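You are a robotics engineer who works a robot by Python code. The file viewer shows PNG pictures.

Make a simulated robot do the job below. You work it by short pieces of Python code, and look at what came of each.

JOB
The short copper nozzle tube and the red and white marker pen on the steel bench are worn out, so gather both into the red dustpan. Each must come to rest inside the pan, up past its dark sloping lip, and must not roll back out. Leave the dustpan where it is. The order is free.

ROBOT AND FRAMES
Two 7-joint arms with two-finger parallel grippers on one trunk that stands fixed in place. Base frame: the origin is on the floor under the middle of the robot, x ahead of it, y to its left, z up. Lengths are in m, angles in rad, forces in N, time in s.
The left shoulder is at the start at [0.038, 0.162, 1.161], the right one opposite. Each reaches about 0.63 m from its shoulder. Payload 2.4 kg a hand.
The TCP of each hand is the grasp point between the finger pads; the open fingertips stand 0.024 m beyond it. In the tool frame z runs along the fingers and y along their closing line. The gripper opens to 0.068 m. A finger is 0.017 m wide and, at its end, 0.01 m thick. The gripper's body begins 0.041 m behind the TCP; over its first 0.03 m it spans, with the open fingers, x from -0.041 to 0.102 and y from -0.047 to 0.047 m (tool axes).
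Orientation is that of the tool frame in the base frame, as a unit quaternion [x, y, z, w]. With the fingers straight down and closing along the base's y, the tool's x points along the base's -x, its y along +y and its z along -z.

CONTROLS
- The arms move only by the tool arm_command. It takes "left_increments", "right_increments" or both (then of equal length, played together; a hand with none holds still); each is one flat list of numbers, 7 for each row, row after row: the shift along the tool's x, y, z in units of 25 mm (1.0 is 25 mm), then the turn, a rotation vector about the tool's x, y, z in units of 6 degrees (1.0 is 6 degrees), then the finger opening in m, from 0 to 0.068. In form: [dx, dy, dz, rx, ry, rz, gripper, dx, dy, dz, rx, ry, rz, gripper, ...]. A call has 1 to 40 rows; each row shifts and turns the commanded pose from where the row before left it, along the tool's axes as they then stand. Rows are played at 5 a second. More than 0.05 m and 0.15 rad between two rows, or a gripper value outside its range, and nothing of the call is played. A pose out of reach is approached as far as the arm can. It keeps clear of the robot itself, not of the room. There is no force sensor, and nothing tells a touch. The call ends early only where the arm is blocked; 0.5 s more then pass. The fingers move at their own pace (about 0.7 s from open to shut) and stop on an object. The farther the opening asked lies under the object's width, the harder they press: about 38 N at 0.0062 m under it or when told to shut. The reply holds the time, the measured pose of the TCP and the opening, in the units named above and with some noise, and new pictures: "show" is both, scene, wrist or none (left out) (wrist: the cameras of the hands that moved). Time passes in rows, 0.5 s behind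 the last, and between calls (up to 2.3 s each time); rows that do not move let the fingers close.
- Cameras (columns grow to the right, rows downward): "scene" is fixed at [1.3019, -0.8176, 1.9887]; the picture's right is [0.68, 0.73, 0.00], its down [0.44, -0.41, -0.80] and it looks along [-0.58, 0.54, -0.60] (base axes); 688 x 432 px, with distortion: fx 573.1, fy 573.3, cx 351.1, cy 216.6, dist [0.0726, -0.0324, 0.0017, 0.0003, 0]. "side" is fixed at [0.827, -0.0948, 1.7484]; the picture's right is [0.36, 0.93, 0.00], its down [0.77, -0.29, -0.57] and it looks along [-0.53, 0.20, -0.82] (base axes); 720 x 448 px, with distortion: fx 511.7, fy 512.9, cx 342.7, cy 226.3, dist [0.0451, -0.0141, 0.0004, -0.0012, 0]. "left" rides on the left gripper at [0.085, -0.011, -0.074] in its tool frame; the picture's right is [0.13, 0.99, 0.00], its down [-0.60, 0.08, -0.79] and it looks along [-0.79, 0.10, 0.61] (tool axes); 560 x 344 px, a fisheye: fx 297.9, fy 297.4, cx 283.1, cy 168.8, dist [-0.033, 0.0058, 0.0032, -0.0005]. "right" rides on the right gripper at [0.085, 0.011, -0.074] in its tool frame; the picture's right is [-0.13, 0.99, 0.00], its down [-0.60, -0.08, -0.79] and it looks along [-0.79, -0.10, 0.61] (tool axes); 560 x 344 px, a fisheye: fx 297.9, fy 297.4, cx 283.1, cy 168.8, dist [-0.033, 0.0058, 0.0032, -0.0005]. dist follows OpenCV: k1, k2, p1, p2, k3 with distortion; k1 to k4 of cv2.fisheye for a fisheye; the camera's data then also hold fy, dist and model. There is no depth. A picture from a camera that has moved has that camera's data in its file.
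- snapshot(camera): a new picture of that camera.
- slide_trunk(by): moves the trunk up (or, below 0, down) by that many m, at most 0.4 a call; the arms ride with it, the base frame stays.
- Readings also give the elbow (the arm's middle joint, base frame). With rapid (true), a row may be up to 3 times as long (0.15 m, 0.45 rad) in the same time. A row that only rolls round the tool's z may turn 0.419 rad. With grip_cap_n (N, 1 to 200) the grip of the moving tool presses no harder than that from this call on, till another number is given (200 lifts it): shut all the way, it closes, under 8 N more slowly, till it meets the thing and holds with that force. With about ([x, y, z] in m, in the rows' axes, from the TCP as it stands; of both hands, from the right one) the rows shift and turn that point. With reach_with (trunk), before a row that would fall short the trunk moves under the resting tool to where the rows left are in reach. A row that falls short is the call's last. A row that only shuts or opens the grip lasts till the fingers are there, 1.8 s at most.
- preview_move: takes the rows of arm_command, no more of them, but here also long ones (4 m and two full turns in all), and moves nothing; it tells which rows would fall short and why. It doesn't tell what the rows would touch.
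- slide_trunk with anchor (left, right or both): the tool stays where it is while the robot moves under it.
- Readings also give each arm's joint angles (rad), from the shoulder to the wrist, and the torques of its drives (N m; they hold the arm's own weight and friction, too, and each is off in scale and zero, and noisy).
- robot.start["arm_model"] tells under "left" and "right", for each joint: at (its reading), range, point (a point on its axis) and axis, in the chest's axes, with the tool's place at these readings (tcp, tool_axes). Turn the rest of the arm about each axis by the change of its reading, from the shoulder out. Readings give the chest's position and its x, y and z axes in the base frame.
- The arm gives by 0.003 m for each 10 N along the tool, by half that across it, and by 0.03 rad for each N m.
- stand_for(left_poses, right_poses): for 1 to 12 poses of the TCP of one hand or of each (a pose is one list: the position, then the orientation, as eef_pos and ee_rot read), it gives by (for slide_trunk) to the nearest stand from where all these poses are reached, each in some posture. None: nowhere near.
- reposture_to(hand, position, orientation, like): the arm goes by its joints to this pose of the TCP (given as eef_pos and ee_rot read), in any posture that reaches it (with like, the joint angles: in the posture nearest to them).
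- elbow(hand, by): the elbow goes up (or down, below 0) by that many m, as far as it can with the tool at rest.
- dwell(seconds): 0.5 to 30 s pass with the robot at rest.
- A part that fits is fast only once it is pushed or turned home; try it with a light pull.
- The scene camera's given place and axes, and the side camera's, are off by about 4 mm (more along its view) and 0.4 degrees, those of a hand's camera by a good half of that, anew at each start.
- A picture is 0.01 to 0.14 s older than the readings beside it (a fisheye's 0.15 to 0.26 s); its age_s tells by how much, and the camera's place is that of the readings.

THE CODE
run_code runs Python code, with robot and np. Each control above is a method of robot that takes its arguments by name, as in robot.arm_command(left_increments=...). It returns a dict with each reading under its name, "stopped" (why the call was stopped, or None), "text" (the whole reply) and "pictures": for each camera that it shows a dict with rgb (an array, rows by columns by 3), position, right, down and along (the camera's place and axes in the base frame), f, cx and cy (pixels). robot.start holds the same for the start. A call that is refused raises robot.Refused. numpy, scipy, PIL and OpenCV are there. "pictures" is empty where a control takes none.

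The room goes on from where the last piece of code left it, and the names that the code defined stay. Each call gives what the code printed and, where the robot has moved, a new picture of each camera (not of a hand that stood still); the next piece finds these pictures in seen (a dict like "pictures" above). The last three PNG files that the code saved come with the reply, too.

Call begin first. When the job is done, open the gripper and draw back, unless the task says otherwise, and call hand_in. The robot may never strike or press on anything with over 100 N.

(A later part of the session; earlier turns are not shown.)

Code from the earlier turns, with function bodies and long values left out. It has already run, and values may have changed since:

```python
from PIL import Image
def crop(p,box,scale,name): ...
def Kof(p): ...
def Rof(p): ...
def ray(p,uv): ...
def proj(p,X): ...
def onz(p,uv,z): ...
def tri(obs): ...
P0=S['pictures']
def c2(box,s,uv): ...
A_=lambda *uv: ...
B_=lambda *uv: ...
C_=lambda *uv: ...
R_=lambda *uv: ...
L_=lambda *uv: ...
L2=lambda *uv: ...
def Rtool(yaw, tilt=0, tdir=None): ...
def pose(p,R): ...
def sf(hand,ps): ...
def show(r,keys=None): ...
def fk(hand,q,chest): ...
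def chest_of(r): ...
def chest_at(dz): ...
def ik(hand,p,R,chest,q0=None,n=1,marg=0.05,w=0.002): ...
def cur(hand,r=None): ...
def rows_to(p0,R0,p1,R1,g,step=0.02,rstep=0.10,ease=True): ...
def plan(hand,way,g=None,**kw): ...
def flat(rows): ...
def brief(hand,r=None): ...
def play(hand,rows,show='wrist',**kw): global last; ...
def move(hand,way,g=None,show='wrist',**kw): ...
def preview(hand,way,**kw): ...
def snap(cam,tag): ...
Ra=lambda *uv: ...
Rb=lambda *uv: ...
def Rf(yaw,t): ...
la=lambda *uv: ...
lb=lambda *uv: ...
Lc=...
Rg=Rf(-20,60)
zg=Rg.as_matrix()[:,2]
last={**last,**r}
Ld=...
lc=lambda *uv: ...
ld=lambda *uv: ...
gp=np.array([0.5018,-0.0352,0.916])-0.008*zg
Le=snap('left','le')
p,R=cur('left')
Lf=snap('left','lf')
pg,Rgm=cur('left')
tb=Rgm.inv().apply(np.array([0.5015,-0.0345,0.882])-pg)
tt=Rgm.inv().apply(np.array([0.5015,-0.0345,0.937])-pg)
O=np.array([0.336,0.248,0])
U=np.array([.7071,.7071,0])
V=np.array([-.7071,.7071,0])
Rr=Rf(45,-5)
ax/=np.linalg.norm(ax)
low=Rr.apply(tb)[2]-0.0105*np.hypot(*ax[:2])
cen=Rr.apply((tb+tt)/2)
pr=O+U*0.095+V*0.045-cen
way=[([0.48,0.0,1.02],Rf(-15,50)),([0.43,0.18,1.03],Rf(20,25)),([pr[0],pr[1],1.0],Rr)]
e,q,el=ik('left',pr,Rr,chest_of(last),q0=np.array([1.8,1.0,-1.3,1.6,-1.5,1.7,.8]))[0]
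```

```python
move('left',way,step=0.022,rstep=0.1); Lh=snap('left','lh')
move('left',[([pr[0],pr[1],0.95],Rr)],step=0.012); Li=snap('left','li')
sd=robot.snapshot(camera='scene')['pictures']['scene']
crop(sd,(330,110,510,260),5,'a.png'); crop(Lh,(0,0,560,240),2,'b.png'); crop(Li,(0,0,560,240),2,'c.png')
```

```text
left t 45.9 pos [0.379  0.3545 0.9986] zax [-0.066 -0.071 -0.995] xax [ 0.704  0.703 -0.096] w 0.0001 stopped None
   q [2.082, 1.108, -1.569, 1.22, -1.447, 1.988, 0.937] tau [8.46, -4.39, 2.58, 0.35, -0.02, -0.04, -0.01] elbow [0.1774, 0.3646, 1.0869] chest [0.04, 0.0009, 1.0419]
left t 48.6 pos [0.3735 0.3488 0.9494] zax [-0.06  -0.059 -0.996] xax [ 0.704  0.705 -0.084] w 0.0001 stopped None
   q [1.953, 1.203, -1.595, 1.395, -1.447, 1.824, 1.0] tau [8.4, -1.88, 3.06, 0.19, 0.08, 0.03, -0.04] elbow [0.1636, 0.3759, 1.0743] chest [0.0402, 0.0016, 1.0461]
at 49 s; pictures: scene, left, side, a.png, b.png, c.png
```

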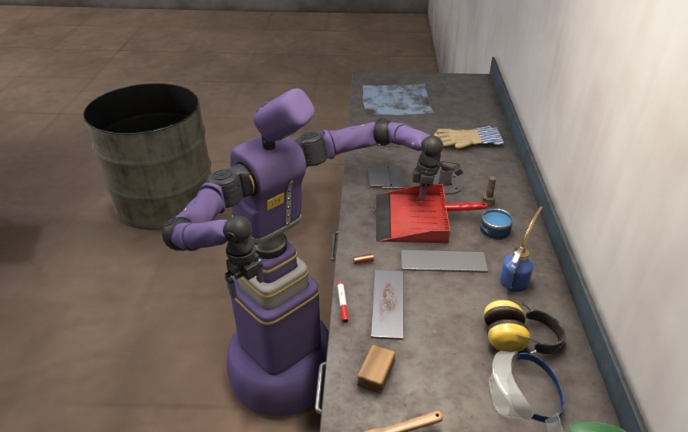

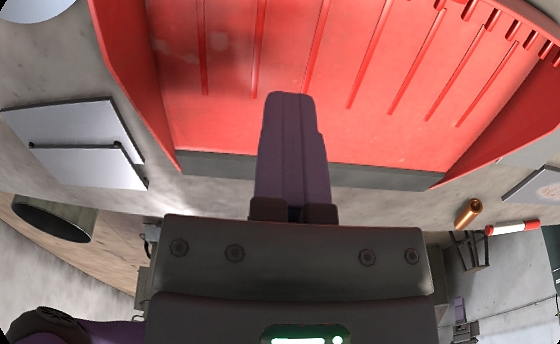

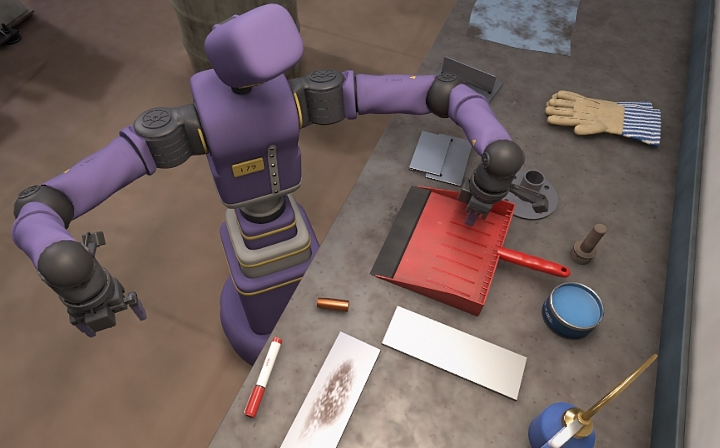

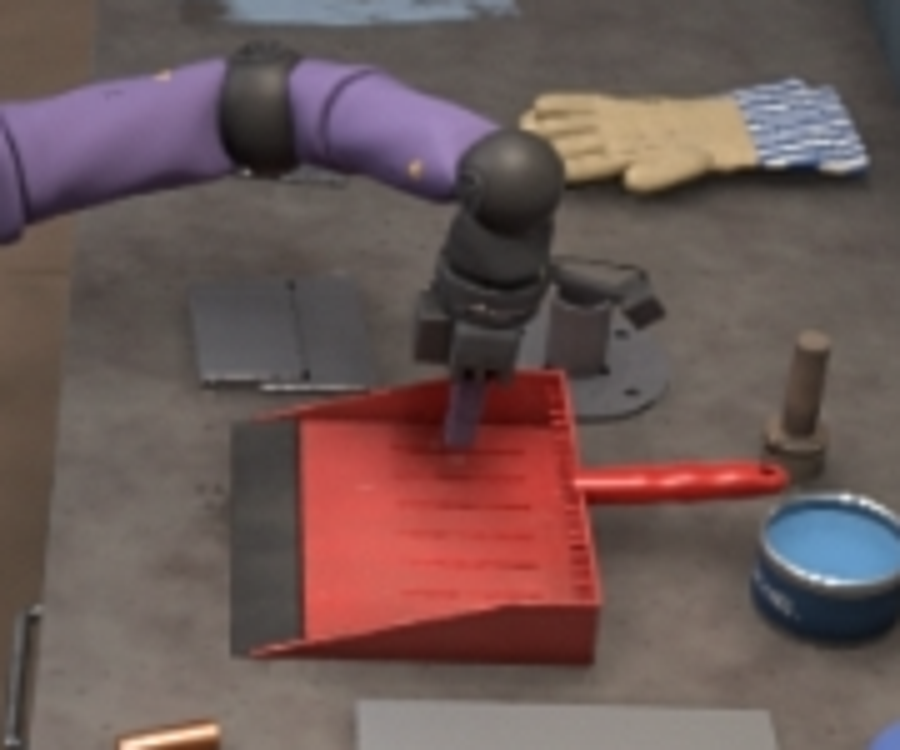

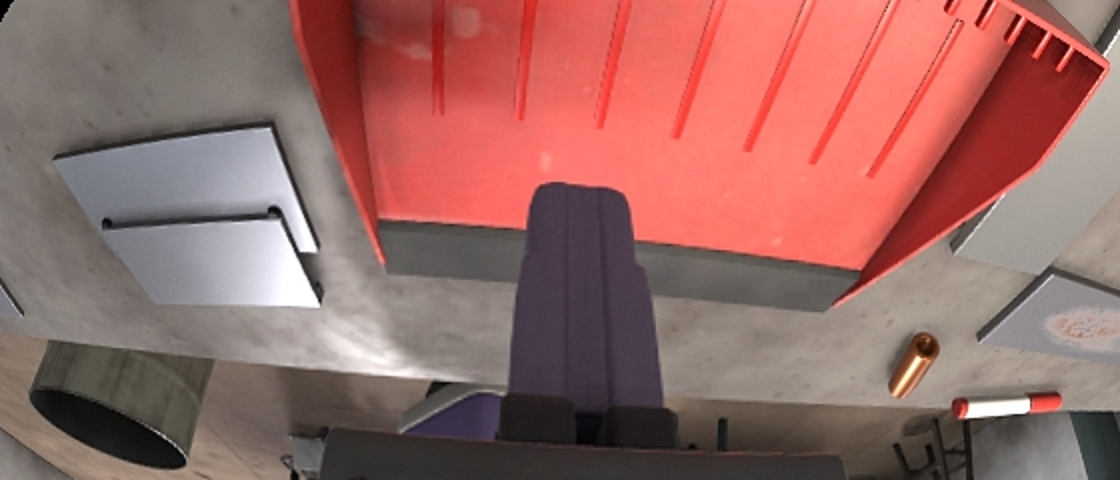

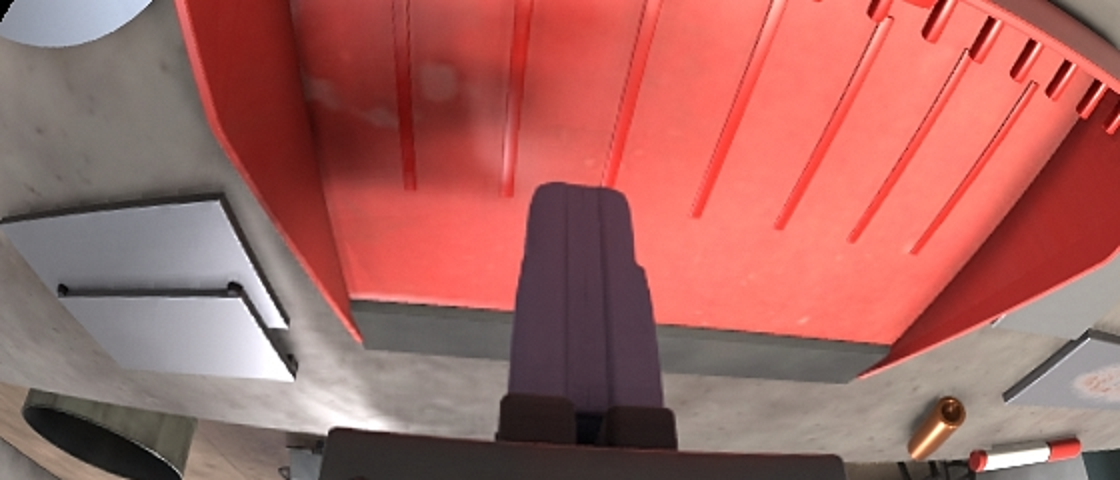

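```python
s_a=seen['side']
move('left',[([0.3735,0.3488,1.0],Rf(45,5))],g=0.055,step=0.015)
robot.dwell(seconds=1.0)
s_b=robot.snapshot(camera='side')['pictures']['side']
def copper(p,box):
    im=p['rgb'][box[1]:box[3],box[0]:box[2]].astype(float); m=(im[...,0]-im[...,2]>45)
    ys,xs=np.nonzero(m); return xs.mean()+box[0],ys.mean()+box[1],m.sum()
print(copper(s_a,(305,285,365,325)),copper(s_b,(305,285,365,325)))
print(onz(s_b,(317,302),.892),onz(s_b,(349,306),.892))
print(onz(Lh,c2((0,0),2,(925,345)),.892),onz(Lh,c2((0,0),2,(898,390)),.892))
print(onz(Li,c2((0,0),2,(952,411)),.892),onz(Li,c2((0,0),2,(917,452)),.892))
ims=[Image.fromarray(p['rgb']).crop((230,240,420,440)).resize((570,600),Image.BICUBIC) for p in (P0['side'],s_b)]
o=Image.new('RGB',(1140,600)); o.paste(ims[0],(0,0)); o.paste(ims[1],(570,0)); o.save('a.png')
```

```text
left t 50.6 pos [0.3742 0.3494 1.0013] zax [ 0.059  0.067 -0.996] xax [0.708 0.701 0.089] w 0.0554 stopped None
   q [2.077, 1.208, -1.539, 1.499, -1.552, 1.911, 1.063] tau [7.01, -3.79, 2.76, -0.26, -0.03, -0.08, -0.08] elbow [0.1576, 0.3775, 1.0857] chest [0.0401, 0.0016, 1.0461]
(np.float64(332.68652037617557), np.float64(303.45454545454544), np.int64(319)) (np.float64(332.596214511041), np.float64(303.41009463722395), np.int64(317))
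[0.4143 0.012  0.892 ] [0.4429 0.0642 0.892 ]
[0.4434 0.068  0.892 ] [0.4149 0.0115 0.892 ]
[0.4446 0.0641 0.892 ] [0.4143 0.0053 0.892 ]
at 52 s; pictures: scene, left, side, a.png
```

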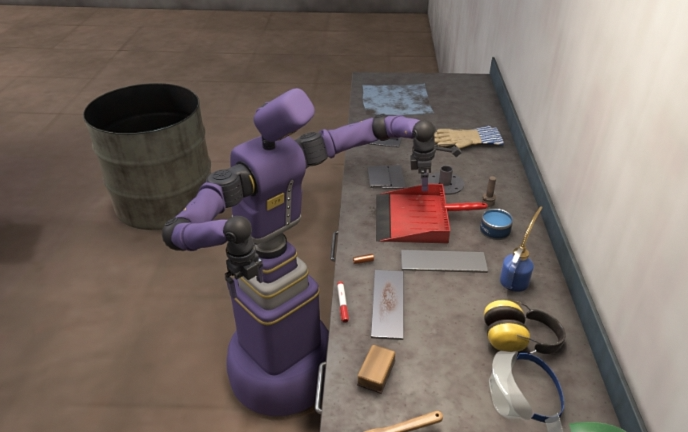

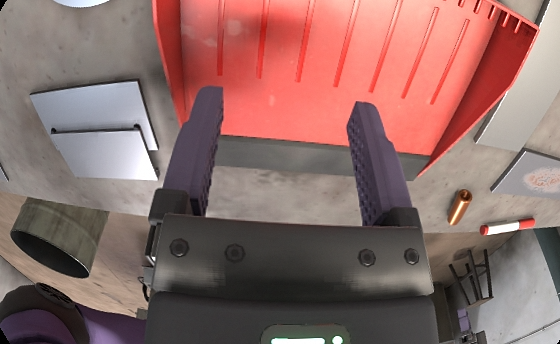

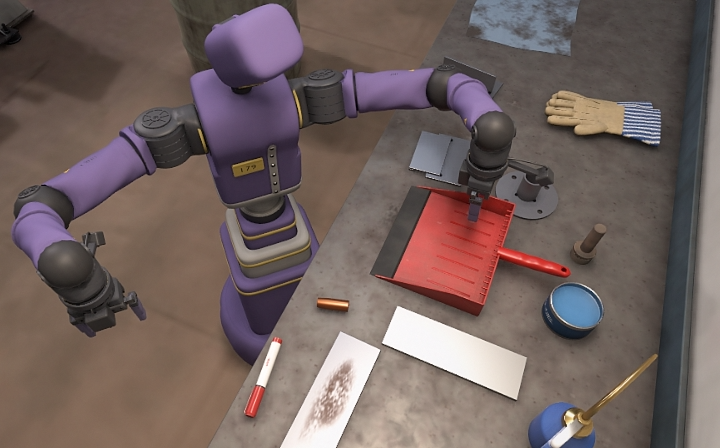

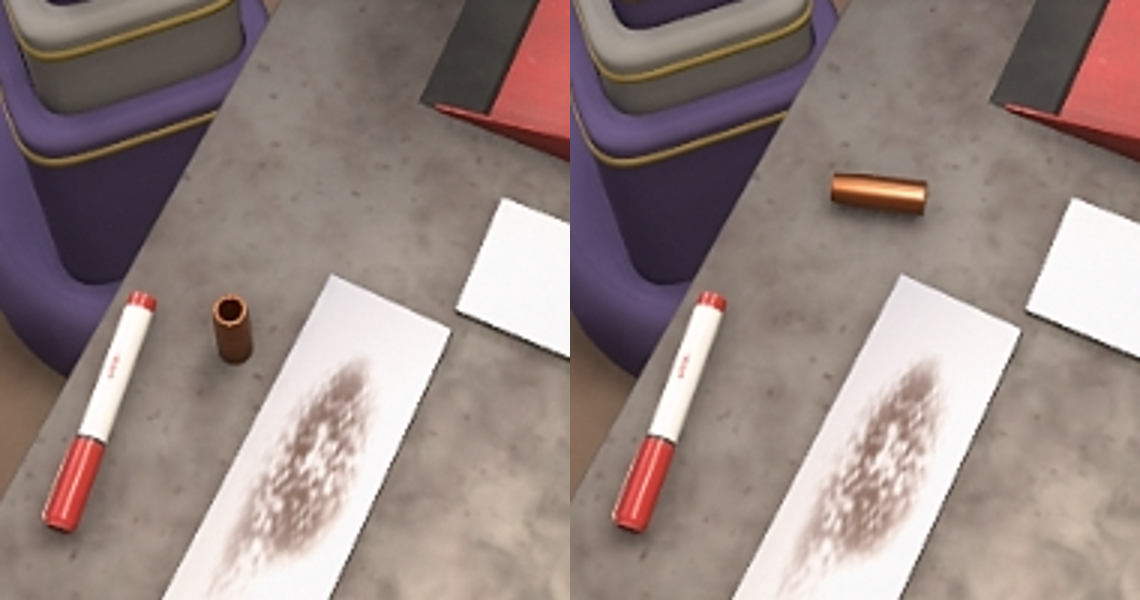

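```python
way=[([0.40,0.17,1.02],Rf(50,5)),([0.415,0.02,0.99],Rf(61,8))]
r=preview('left',way+[([0.43,0.04,0.94],Rf(61,0)),([0.43,0.04,0.905],Rf(61,0))])
if 'short' not in r['text']:
    move('left',way); Lj=snap('left','lj')
    move('left',[([0.43,0.04,0.95],Rf(61,0))],step=0.015); Lk=snap('left','lk')
    crop(Lj,(120,0,440,230),3,'a.png'); crop(Lk,(120,0,440,230),3,'b.png')
```

```text
26 every row is in reach
left t 56.5 pos [0.4175 0.0177 0.9886] zax [ 0.061  0.12  -0.991] xax [0.478 0.868 0.134] w 0.0554 stopped None
   q [2.105, 0.204, -1.684, 1.307, -1.309, 1.714, 2.15] tau [10.55, 1.36, 2.69, -0.92, -0.13, 0.03, -0.07] elbow [0.2767, 0.1838, 1.1302] chest [0.0414, -0.0024, 1.0447]
left t 58.4 pos [0.4278 0.0419 0.9509] zax [ 0.011  0.002 -1.   ] xax [0.484 0.875 0.007] w 0.0554 stopped None
   q [1.993, 0.335, -1.684, 1.353, -1.321, 1.604, 2.07] tau [10.95, -0.46, 2.75, -0.85, -0.07, 0.03, -0.06] elbow [0.2811, 0.214, 1.1034] chest [0.0415, -0.002, 1.0447]
at 59 s; pictures: scene, left, side, a.png, b.png
```

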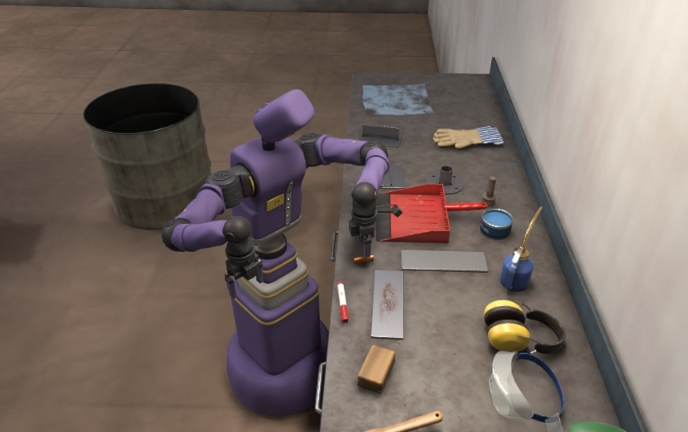

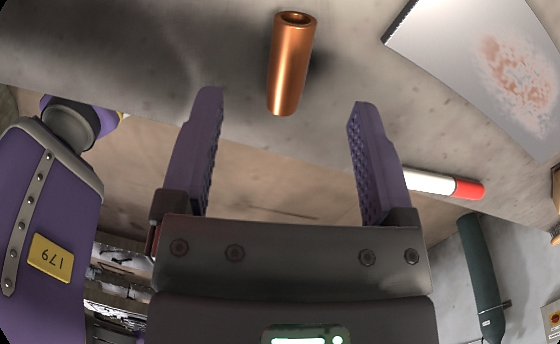

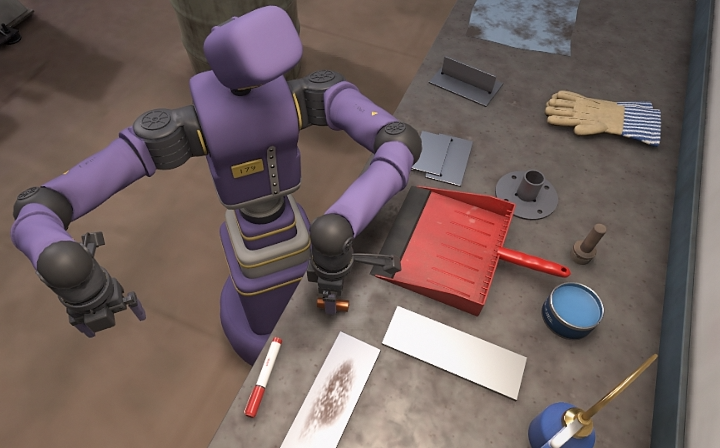

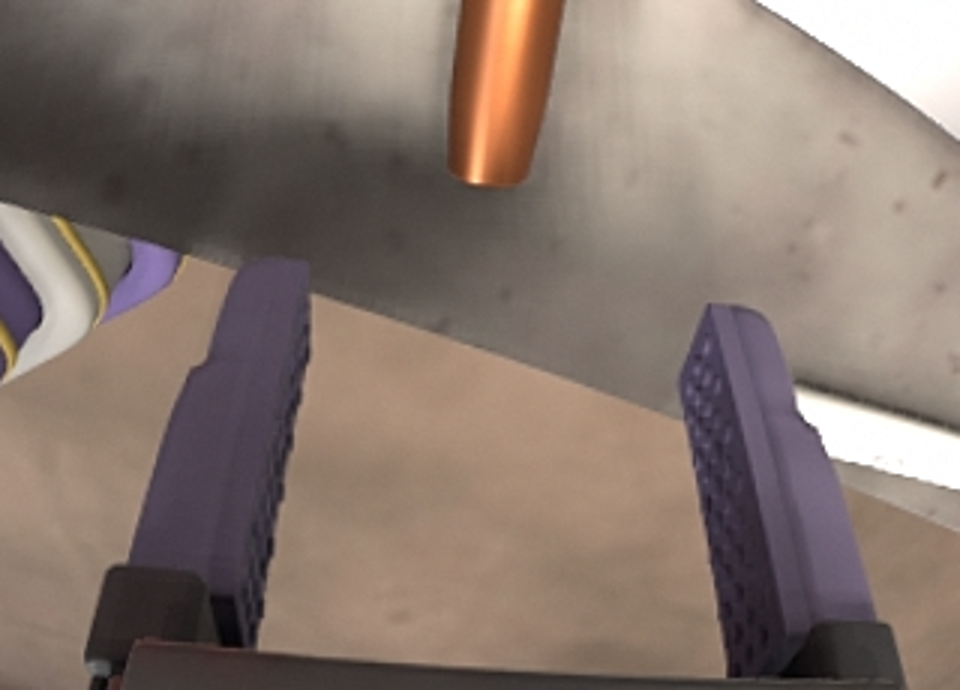

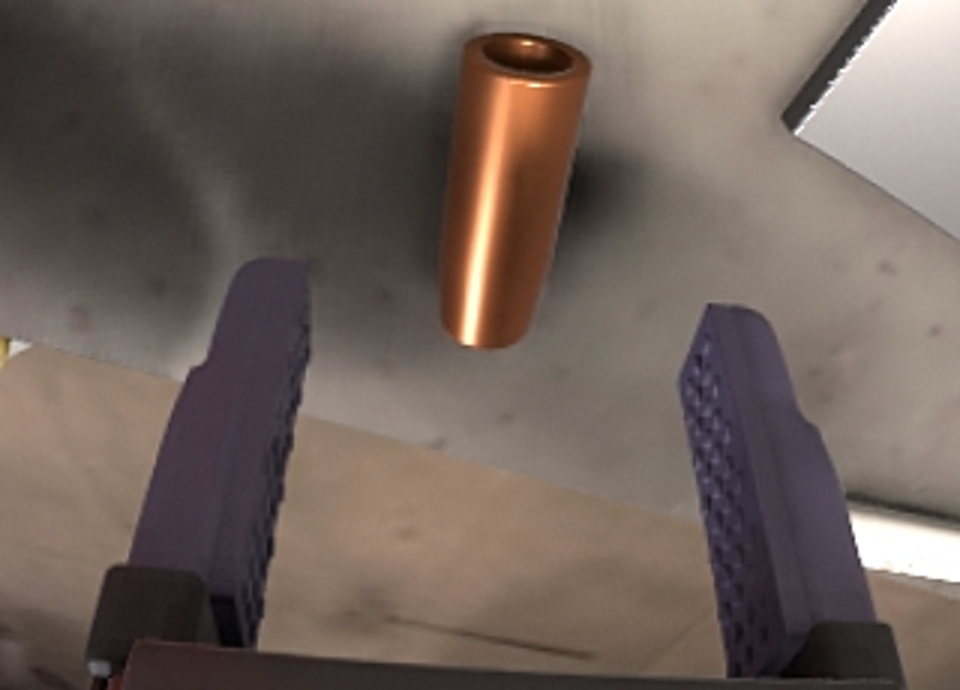

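```python
lj=lambda *uv:(Lj,c2((120,0),3,uv)); lk=lambda *uv:(Lk,c2((120,0),3,uv)); lh=lambda *uv:(Lh,c2((0,0),2,uv)); li=lambda *uv:(Li,c2((0,0),2,uv))
print('plate top',tri([lk(797,135),lb(945,424),la(882,460),li(1008,404),lh(981,345)]))
print('plate top',tri([lk(797,135),lb(945,424),Ra(806,39),Rb(836,237)]))
print('plate bot',tri([lk(783,119),Ra(801,29),Rb(830,226)]), tri([lk(783,119),lb(937,422)]))
print('tube mouth',tri([lk(527,57),(s_b,(348.3,305.5))]),tri([lk(527,57),lh(925,345),li(952,411)]))
p,R=cur('left')
for z in (.888,.892):
    a=onz(Lk,lk(527,57)[1],z); b=onz(Lk,lk(484,322)[1],z); c=onz(Lj,lj(489,172)[1],z)
    w=np.linalg.norm(onz(Lk,lk(463,52)[1],z)-onz(Lk,lk(591,68)[1],z))
    print(z,a,b,c,'len',np.linalg.norm(a-b),'yaw',np.degrees(np.arctan2(*(a-b)[1::-1])),'dia',w,R.inv().apply(a-p),R.inv().apply(b-p))
```

```text
plate top (array([0.4842, 0.0351, 0.8908]), array([0.001 , 0.0006, 0.0009, 0.0008, 0.0003]))
plate top (array([0.4847, 0.0324, 0.8864]), array([0.001 , 0.0016, 0.0007, 0.0006]))
plate bot (array([0.4843, 0.0333, 0.8793]), array([0.0002, 0.    , 0.0002])) (array([0.4828, 0.0363, 0.8853]), array([0.0007, 0.0007]))
tube mouth (array([0.4425, 0.0642, 0.8909]), array([0.0016, 0.0016])) (array([0.444 , 0.0657, 0.8918]), array([0.0001, 0.001 , 0.0009]))
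0.888 [0.4436 0.064  0.888 ] [0.415  0.0119 0.888 ] [0.4162 0.0146 0.888 ] len 0.05952198368128059 yaw 61.21973157998489 dia 0.02138932787767741 [0.0266 0.0026 0.0631] [-0.0329  0.0028  0.0627]
0.892 [0.4441 0.0657 0.892 ] [0.4162 0.015  0.892 ] [0.4167 0.0162 0.892 ] len 0.05782256944341388 yaw 61.219731579984945 dia 0.020778640429349758 [0.0283 0.0022 0.0591] [-0.0295  0.0024  0.0587]
at 59 s; pictures: none, as the robot has not moved
```

```python
a=np.array([0.4441,0.0657,.892]); b=np.array([0.4162,0.015,.892]); Rg2=Rf(61.2,0)
c=(a+b)/2+0.003*(a-b)/np.linalg.norm(a-b)-0.0015*Rg2.as_matrix()[:,1]
move('left',[([c[0],c[1],0.92],Rg2)],g=0.045,step=0.01)
move('left',[([c[0],c[1],0.909],Rg2)],step=0.005)
Ll=snap('left','ll'); crop(Ll,(120,0,440,230),3,'a.png'); print(c)
```

```text
left t 60.1 pos [0.4303 0.0422 0.9207] zax [-0.002 -0.001 -1.   ] xax [ 0.486  0.874 -0.002] w 0.0448 stopped None
   q [1.929, 0.342, -1.712, 1.365, -1.361, 1.541, 2.068] tau [11.32, 0.58, 2.81, -0.42, -0.06, 0.01, -0.03] elbow [0.2838, 0.2195, 1.0881] chest [0.0415, -0.0021, 1.0447]
left t 61.2 pos [0.4306 0.0448 0.9081] zax [-0.001  0.002 -1.   ] xax [0.478 0.878 0.001] w 0.0448 stopped None
   q [1.906, 0.346, -1.724, 1.368, -1.379, 1.52, 2.077] tau [11.46, -0.55, 2.96, -0.55, 0.0, -0.04, -0.04] elbow [0.2849, 0.2196, 1.083] chest [0.0415, -0.0021, 1.0447]
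[0.4303 0.0437 0.892 ]
at 62 s; pictures: scene, left, side, a.png
```

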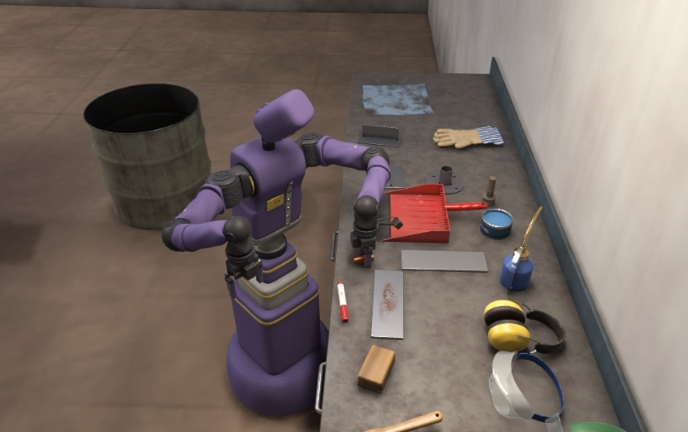

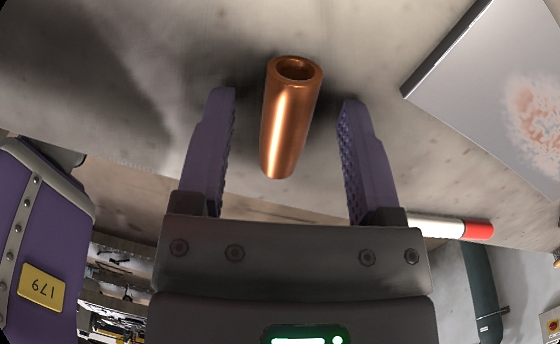

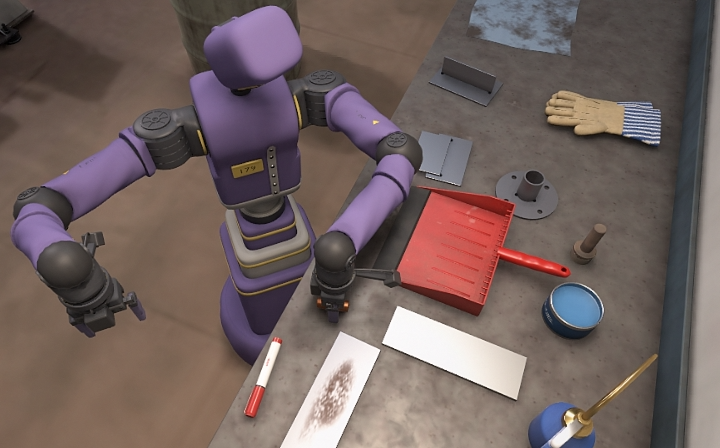

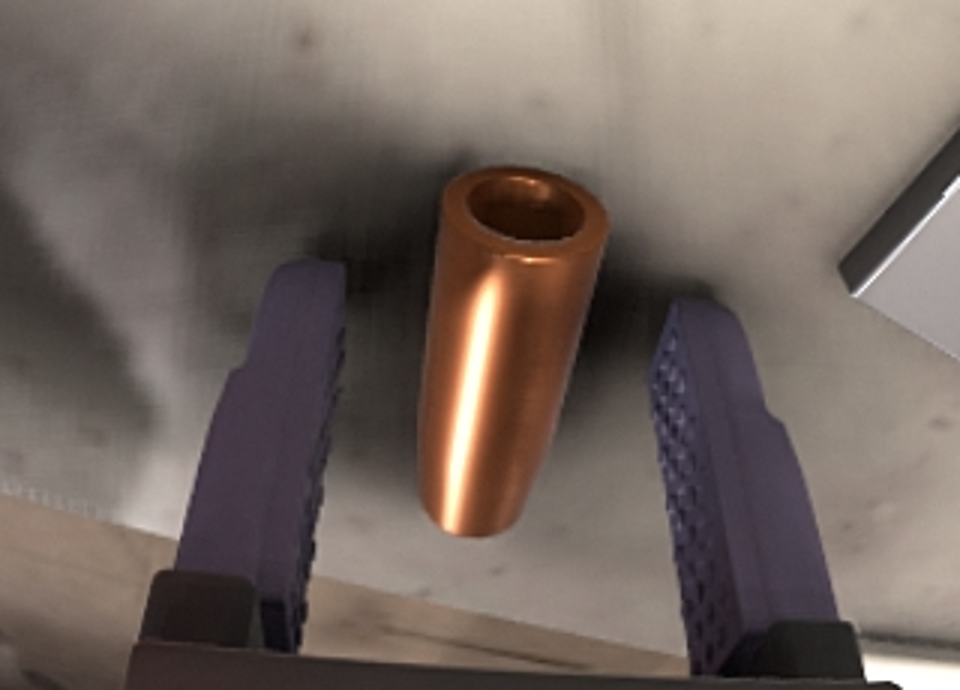

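```python
print(tri([lk(527,57),(Ll,c2((120,0),3,(526,209)))]))
play('left',[[0,0,0,0,0,0,0.028]])
play('left',[[0,0,0,0,0,0,0.0],[0,0,0,0,0,0,0.0]],grip_cap_n=38)
pg2,Rgm2=cur('left'); Lm=snap('left','lm')
if 0.013<last['left_width']<0.025:
    move('left',[(pg2+[0,0,0.022],None)],step=0.008)
    r=robot.dwell(seconds=1.5); last={**last,**r}; brief('left')
    Ln=snap('left','ln')
    crop(Lm,(120,0,440,230),3,'a.png'); crop(Ln,(120,0,440,230),3,'b.png')
```

```text
(array([0.4441, 0.0671, 0.8952]), array([0.0003, 0.0003]))
left t 62.7 pos [0.4305 0.0449 0.9085] zax [-0.002  0.003 -1.   ] xax [0.478 0.878 0.002] w 0.03 stopped None
   q [1.908, 0.342, -1.724, 1.367, -1.377, 1.524, 2.075] tau [11.11, -0.1, 2.97, -0.4, -0.06, -0.03, -0.03] elbow [0.2859, 0.2187, 1.0854] chest [0.0415, -0.0021, 1.0447]
left t 63.5 pos [0.4309 0.0444 0.9088] zax [-0.001  0.002 -1.   ] xax [0.478 0.878 0.001] w 0.0188 stopped None
   q [1.908, 0.346, -1.724, 1.374, -1.379, 1.52, 2.079] tau [10.23, 0.67, 2.74, -0.79, 0.01, 0.08, -0.07] elbow [0.284, 0.2205, 1.0849] chest [0.0415, -0.0022, 1.0447]
left t 65.2 pos [0.4324 0.0446 0.9314] zax [ 0.002  0.001 -1.   ] xax [0.478 0.878 0.002] w 0.0188 stopped None
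   q [1.948, 0.34, -1.7, 1.349, -1.349, 1.569, 2.065] tau [12.0, 0.57, 2.96, -0.23, -0.02, -0.02, -0.03] elbow [0.2857, 0.2175, 1.0941] chest [0.0415, -0.0022, 1.0447]
left t 66.7 pos [0.4324 0.0448 0.9311] zax [-0.003  0.001 -1.   ] xax [ 0.478  0.878 -0.001] w 0.0188 stopped None
   q [1.948, 0.34, -1.7, 1.349, -1.349, 1.569, 2.065] tau [11.42, 0.04, 3.01, -0.49, -0.05, 0.0, -0.04] elbow [0.2857, 0.2175, 1.0941] chest [0.0415, -0.0021, 1.0447]
at 67 s; pictures: scene, left, side, a.png, b.png
```

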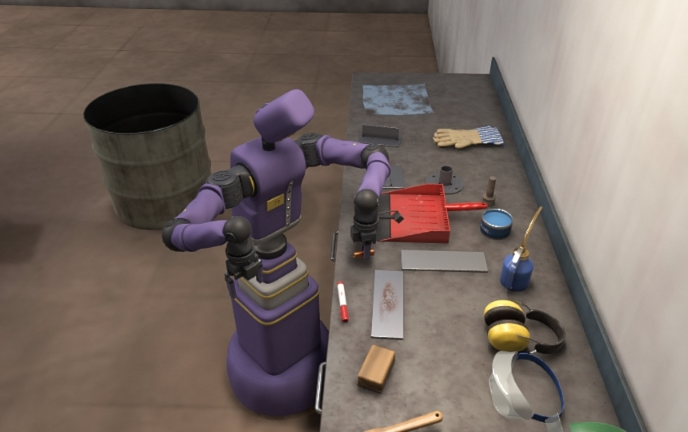

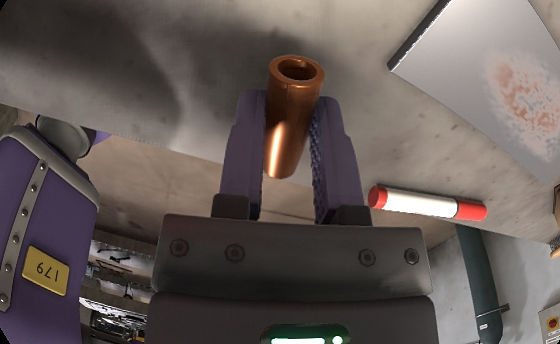

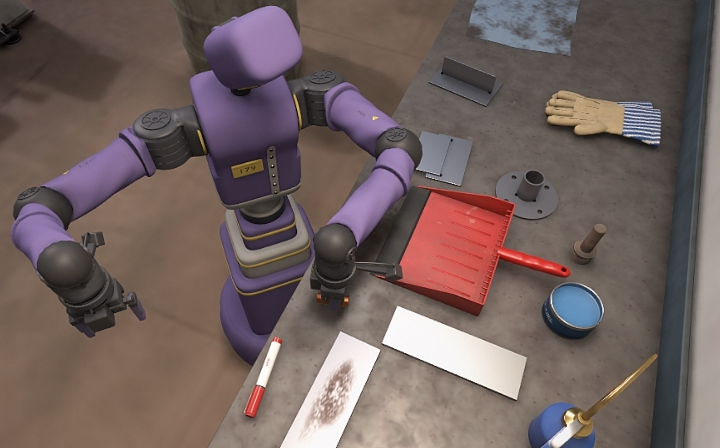

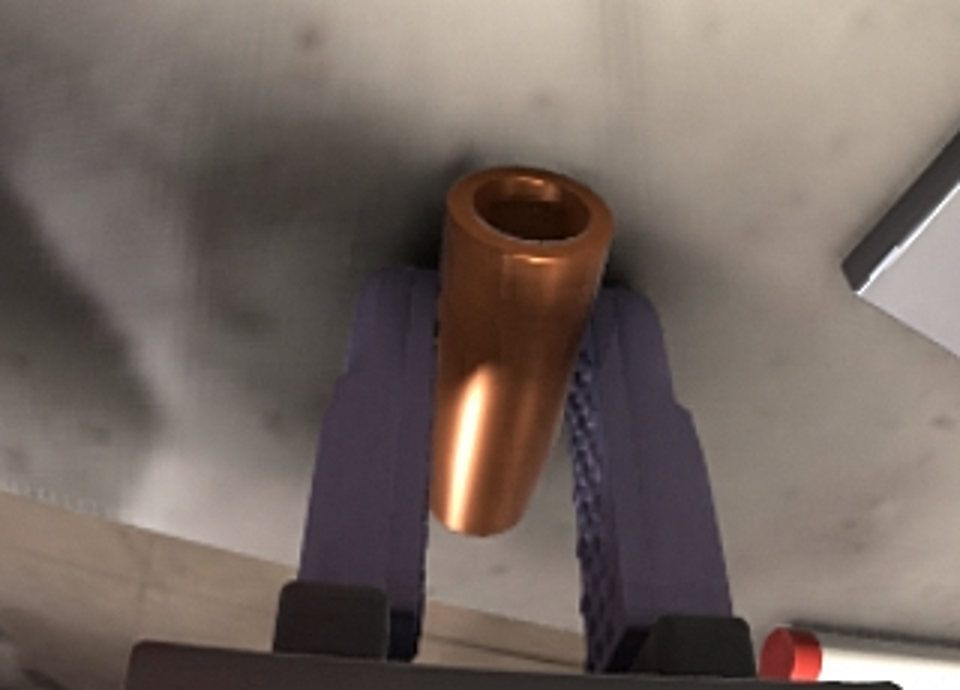

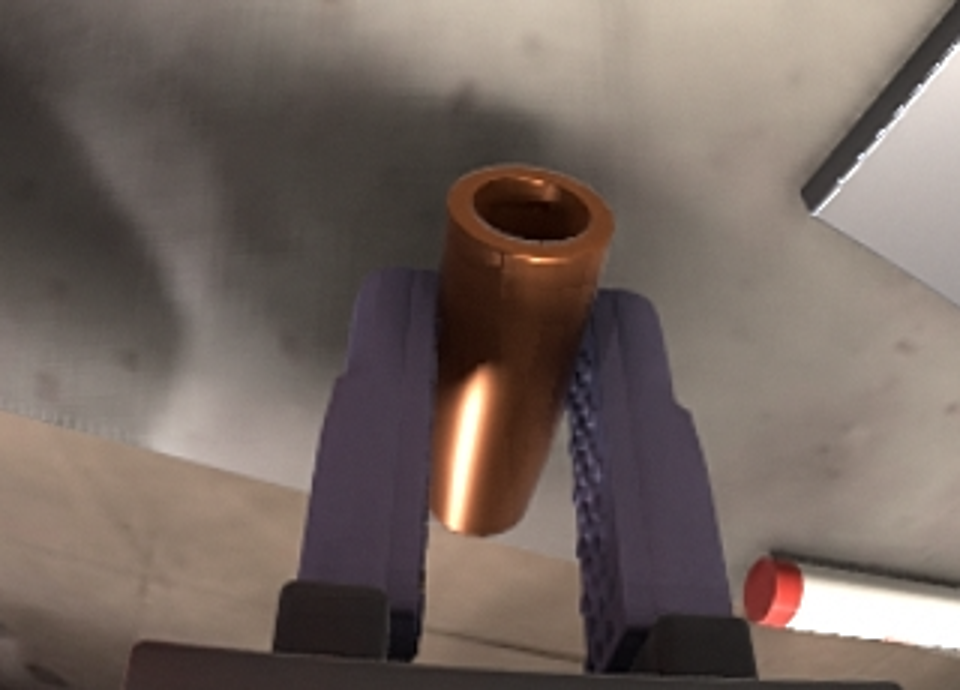

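```python
for k,v in {'rib1':[la(674,268),lb(695,181),lh(869,177),li(913,253)],'rib3':[la(552,255),lb(563,164),lh(748,151),li(779,229)],'rib4':[la(489,249),lb(494,158),lh(676,138),li(696,217)],'rib7':[la(308,237),lb(299,151),lh(440,114),li(410,190)],
 'lip corner':[lb(230,375),lh(387,273),li(364,348)],'ridge':[la(706,383),lh(861,271),li(893,346)],'spot':[la(328,155),lb(329,66),lh(464,21),li(437,80)]}.items(): print(k,*tri(v))
Rr=Rf(45,0); tgt=O+U*0.10+V*0.045
for p_,R_w in (([0.36,0.13,0.935],Rf(52,0)),([0.335,0.25,0.935],Rr),([tgt[0],tgt[1],0.932],Rr)):
    r=move('left',[(p_,R_w)],step=0.012)
    if r['stopped'] or last['left_width']<0.015: print('CHECK'); break
Lo=snap('left','lo'); crop(Lo,(0,0,560,240),2,'a.png')
```

```text
rib1 [0.4429 0.2271 0.8853] [0.0006 0.0005 0.0003 0.0007]
rib3 [0.4009 0.2697 0.8859] [0.0006 0.0005 0.0003 0.0006]
rib4 [0.3797 0.2909 0.8858] [0.0005 0.0005 0.0004 0.0006]
rib7 [0.3159 0.3543 0.8856] [0.0009 0.0001 0.0009 0.0001]
lip corner [0.2186 0.3016 0.8812] [0.0006 0.0008 0.0001]
ridge [0.4212 0.1629 0.8861] [0.0008 0.0007 0.001 ]
spot [0.351  0.377  0.8849] [0.0004 0.0004 0.0001 0.0006]
left t 69.8 pos [0.3571 0.1305 0.9328] zax [ 0.002  0.001 -1.   ] xax [0.615 0.789 0.002] w 0.0188 stopped None
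   q [2.007, 0.81, -1.705, 1.939, -1.36, 1.571, 2.026] tau [8.78, -1.88, 3.18, -0.75, -0.01, 0.0, -0.04] elbow [0.2322, 0.3171, 1.0914] chest [0.0403, -0.0011, 1.0464]
left t 73.2 pos [0.3358 0.2499 0.9353] zax [ 0.002 -0.004 -1.   ] xax [ 0.707  0.707 -0.002] w 0.0188 stopped None
   q [2.016, 1.241, -1.679, 1.981, -1.41, 1.689, 1.529] tau [7.22, -2.77, 3.16, -0.2, -0.01, -0.07, -0.04] elbow [0.151, 0.3793, 1.0717] chest [0.0402, 0.0003, 1.0457]
left t 75.8 pos [0.3764 0.3511 0.9323] zax [ 0.002 -0.004 -1.   ] xax [ 0.707  0.707 -0.002] w 0.0188 stopped None
   q [1.998, 1.248, -1.723, 1.503, -1.485, 1.693, 1.038] tau [7.89, -2.26, 3.28, 0.19, -0.08, 0.04, -0.02] elbow [0.1511, 0.3799, 1.0692] chest [0.0386, 0.0009, 1.0472]
at 76 s; pictures: scene, left, side, a.png
```

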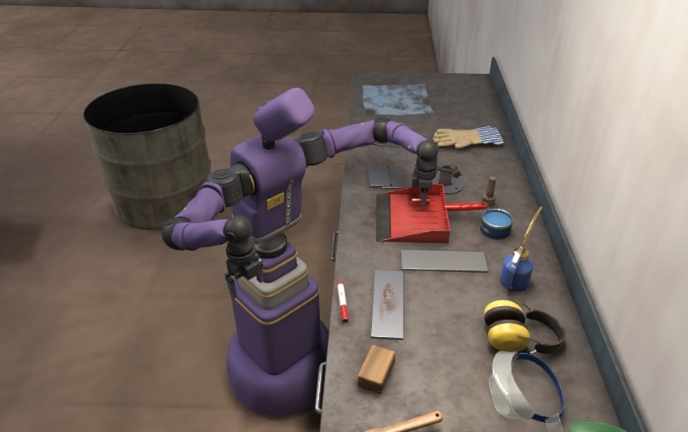

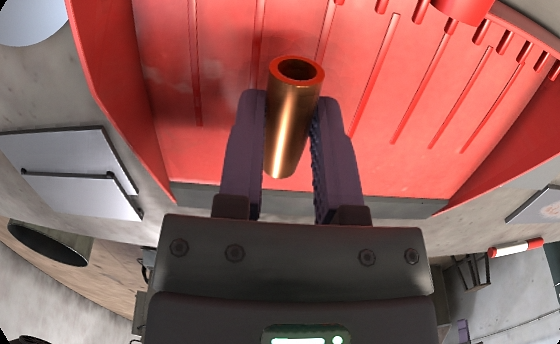

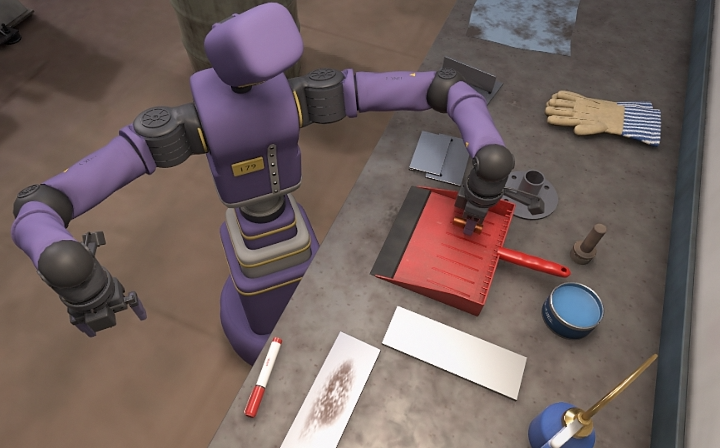

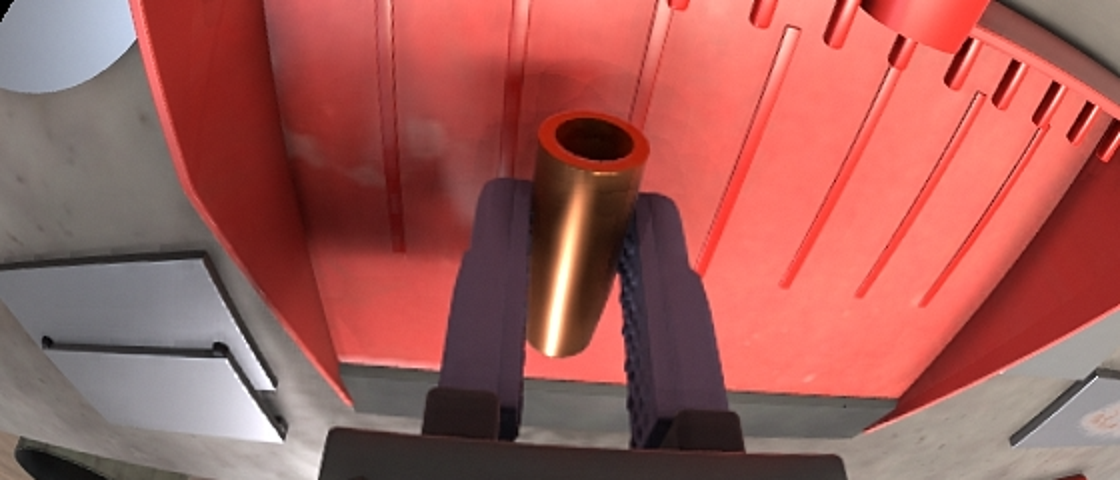

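```python
move('left',[([tgt[0],tgt[1],0.918],Rr)],step=0.006)
move('left',[([tgt[0],tgt[1],0.9125],Rr)],step=0.003)
Lp=snap('left','lp')
play('left',[[0,0,0,0,0,0,0.023]])
play('left',[[0,0,0,0,0,0,0.036],[0,0,0,0,0,0,0.036]])
Lq=snap('left','lq')
p,R=cur('left')
move('left',[(p+[0,0,0.05],None)],step=0.01)
Lr=snap('left','lr')
crop(Lp,(0,0,560,240),2,'a.png');crop(Lq,(0,0,560,240),2,'b.png');crop(Lr,(0,0,560,240),2,'c.png')
```

```text
left t 77.4 pos [0.3747 0.3492 0.9177] zax [-0.008  0.003 -1.   ] xax [ 0.707  0.707 -0.003] w 0.0188 stopped None
   q [1.962, 1.255, -1.733, 1.522, -1.499, 1.653, 1.051] tau [7.92, -1.94, 3.12, 0.05, 0.02, -0.05, -0.01] elbow [0.1514, 0.3793, 1.0676] chest [0.0388, 0.0009, 1.0471]
left t 78.1 pos [0.376  0.3511 0.9136] zax [ 0.004 -0.    -1.   ] xax [0.707 0.707 0.003] w 0.0188 stopped None
   q [1.95, 1.258, -1.735, 1.522, -1.504, 1.63, 1.045] tau [6.84, -2.93, 3.17, -0.08, -0.05, -0.17, -0.05] elbow [0.1485, 0.3819, 1.0642] chest [0.0385, 0.0009, 1.0472]
left t 79.3 pos [0.3765 0.351  0.9126] zax [ 0.002  0.001 -1.   ] xax [0.707 0.707 0.002] w 0.0231 stopped None
   q [1.948, 1.258, -1.737, 1.52, -1.504, 1.628, 1.044] tau [8.2, -1.76, 3.18, 0.22, -0.06, -0.05, -0.03] elbow [0.1495, 0.3791, 1.0657] chest [0.0387, 0.0009, 1.0471]
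left t 80.1 pos [0.376  0.3506 0.9119] zax [ 0.002  0.001 -1.   ] xax [0.707 0.707 0.002] w 0.0362 stopped None
   q [1.948, 1.257, -1.735, 1.522, -1.504, 1.63, 1.047] tau [7.71, -2.9, 3.02, -0.38, 0.02, -0.04, -0.07] elbow [0.1526, 0.3805, 1.0646] chest [0.0386, 0.0008, 1.0471]
left t 82.3 pos [0.376  0.3507 0.9623] zax [ 0.003 -0.001 -1.   ] xax [0.707 0.707 0.001] w 0.0362 stopped None
   q [2.047, 1.218, -1.669, 1.463, -1.482, 1.792, 1.033] tau [7.43, -4.11, 3.12, -0.16, -0.04, -0.05, -0.06] elbow [0.1547, 0.3753, 1.0798] chest [0.0386, 0.0008, 1.0471]
at 83 s; pictures: scene, left, side, a.png, b.png, c.png
```

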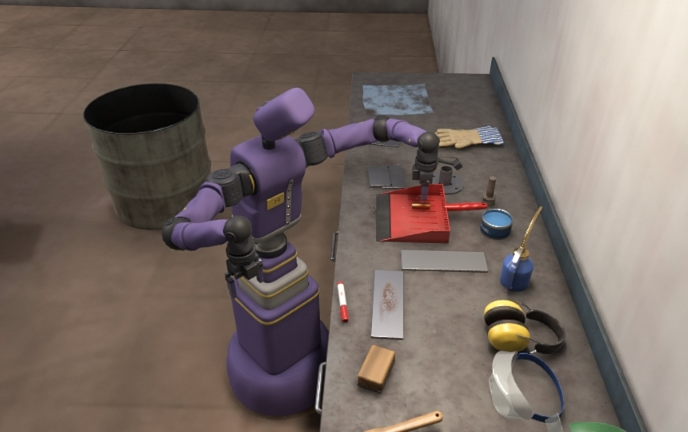

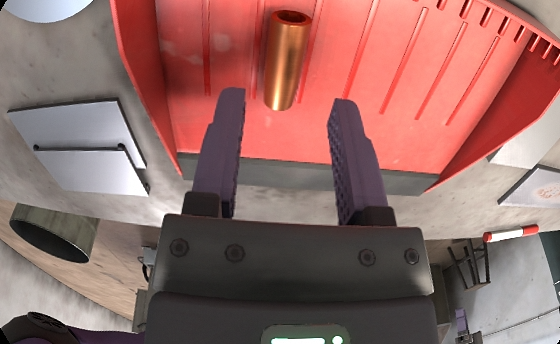

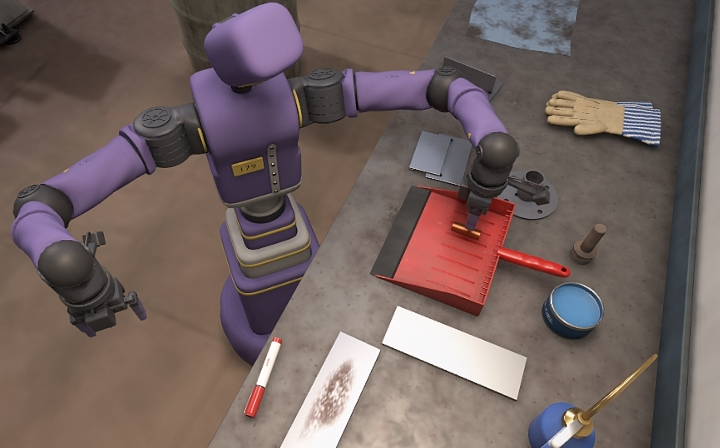

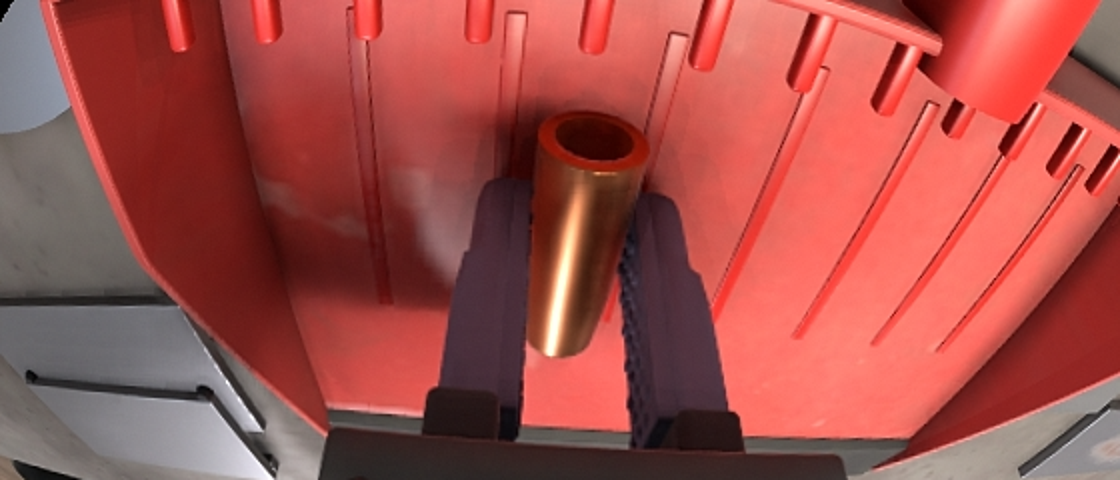

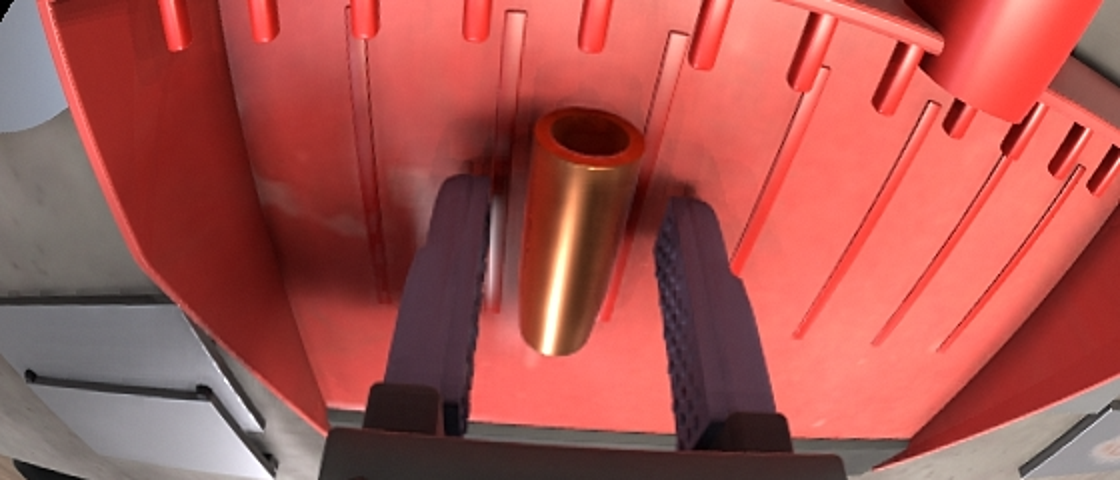

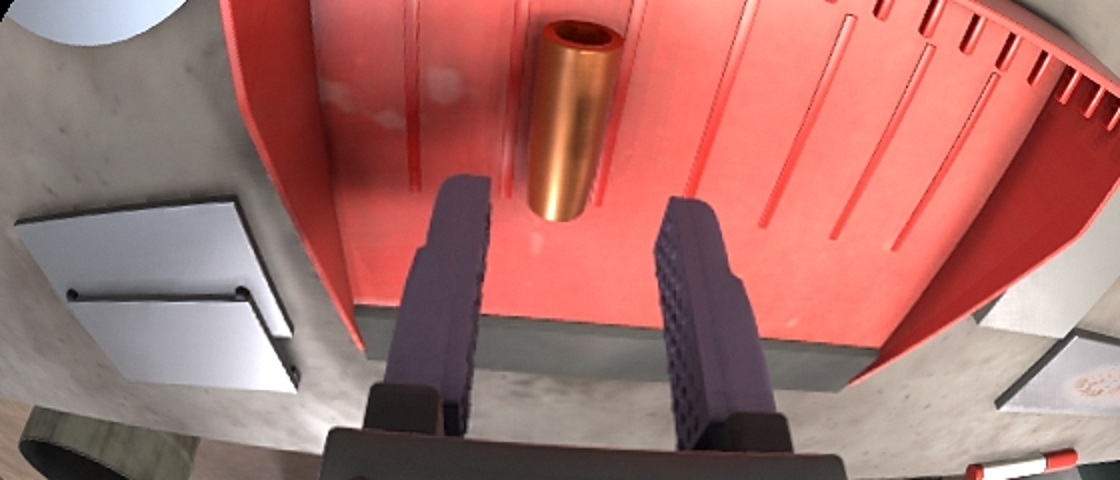

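```python
mc=np.array([0.5126,-0.1176,0.891]); myaw=-35.4; md=np.array([np.cos(np.radians(myaw)),np.sin(np.radians(myaw)),0]); Rm=Rf(myaw,30)
gm=mc-0.009*md; gm[2]=0.909
way=[([0.38,0.33,1.01],Rf(40,8)),([0.44,0.10,1.01],Rf(0,25)),(gm-0.02*md+[0,0,0.09],Rm)]
r=preview('left',way+[(gm+[0,0,0.04],Rm),(gm,Rm)],step=0.03,rstep=0.13)
if 'short' not in r['text']:
    move('left',way,g=0.045); Ls=snap('left','ls')
    move('left',[(gm+[0,0,0.04],Rm)],step=0.012); Lt=snap('left','lt')
    crop(Ls,(120,0,440,230),3,'a.png'); crop(Lt,(120,0,440,230),3,'b.png')
```

```text
23 every row is in reach
left t 89.7 pos [ 0.4841 -0.1005  0.9997] zax [ 0.408 -0.291 -0.865] xax [ 0.704 -0.504  0.501] w 0.0453 stopped None
   q [1.955, -0.033, -1.475, 1.021, -1.648, 1.295, 0.469] tau [11.53, 0.37, 2.7, -0.49, -0.17, -0.33, -0.08] elbow [0.2843, 0.1303, 1.0974] chest [0.0405, -0.0029, 1.0419]
left t 91.9 pos [ 0.5065 -0.1131  0.9487] zax [ 0.409 -0.288 -0.866] xax [ 0.702 -0.506  0.5  ] w 0.0453 stopped None
   q [1.84, -0.133, -1.524, 0.829, -1.691, 1.18, 0.375] tau [12.27, 1.23, 2.16, 0.04, -0.14, -0.33, -0.04] elbow [0.2839, 0.1029, 1.069] chest [0.0407, -0.0031, 1.0419]
at 92 s; pictures: scene, left, side, a.png, b.png
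```

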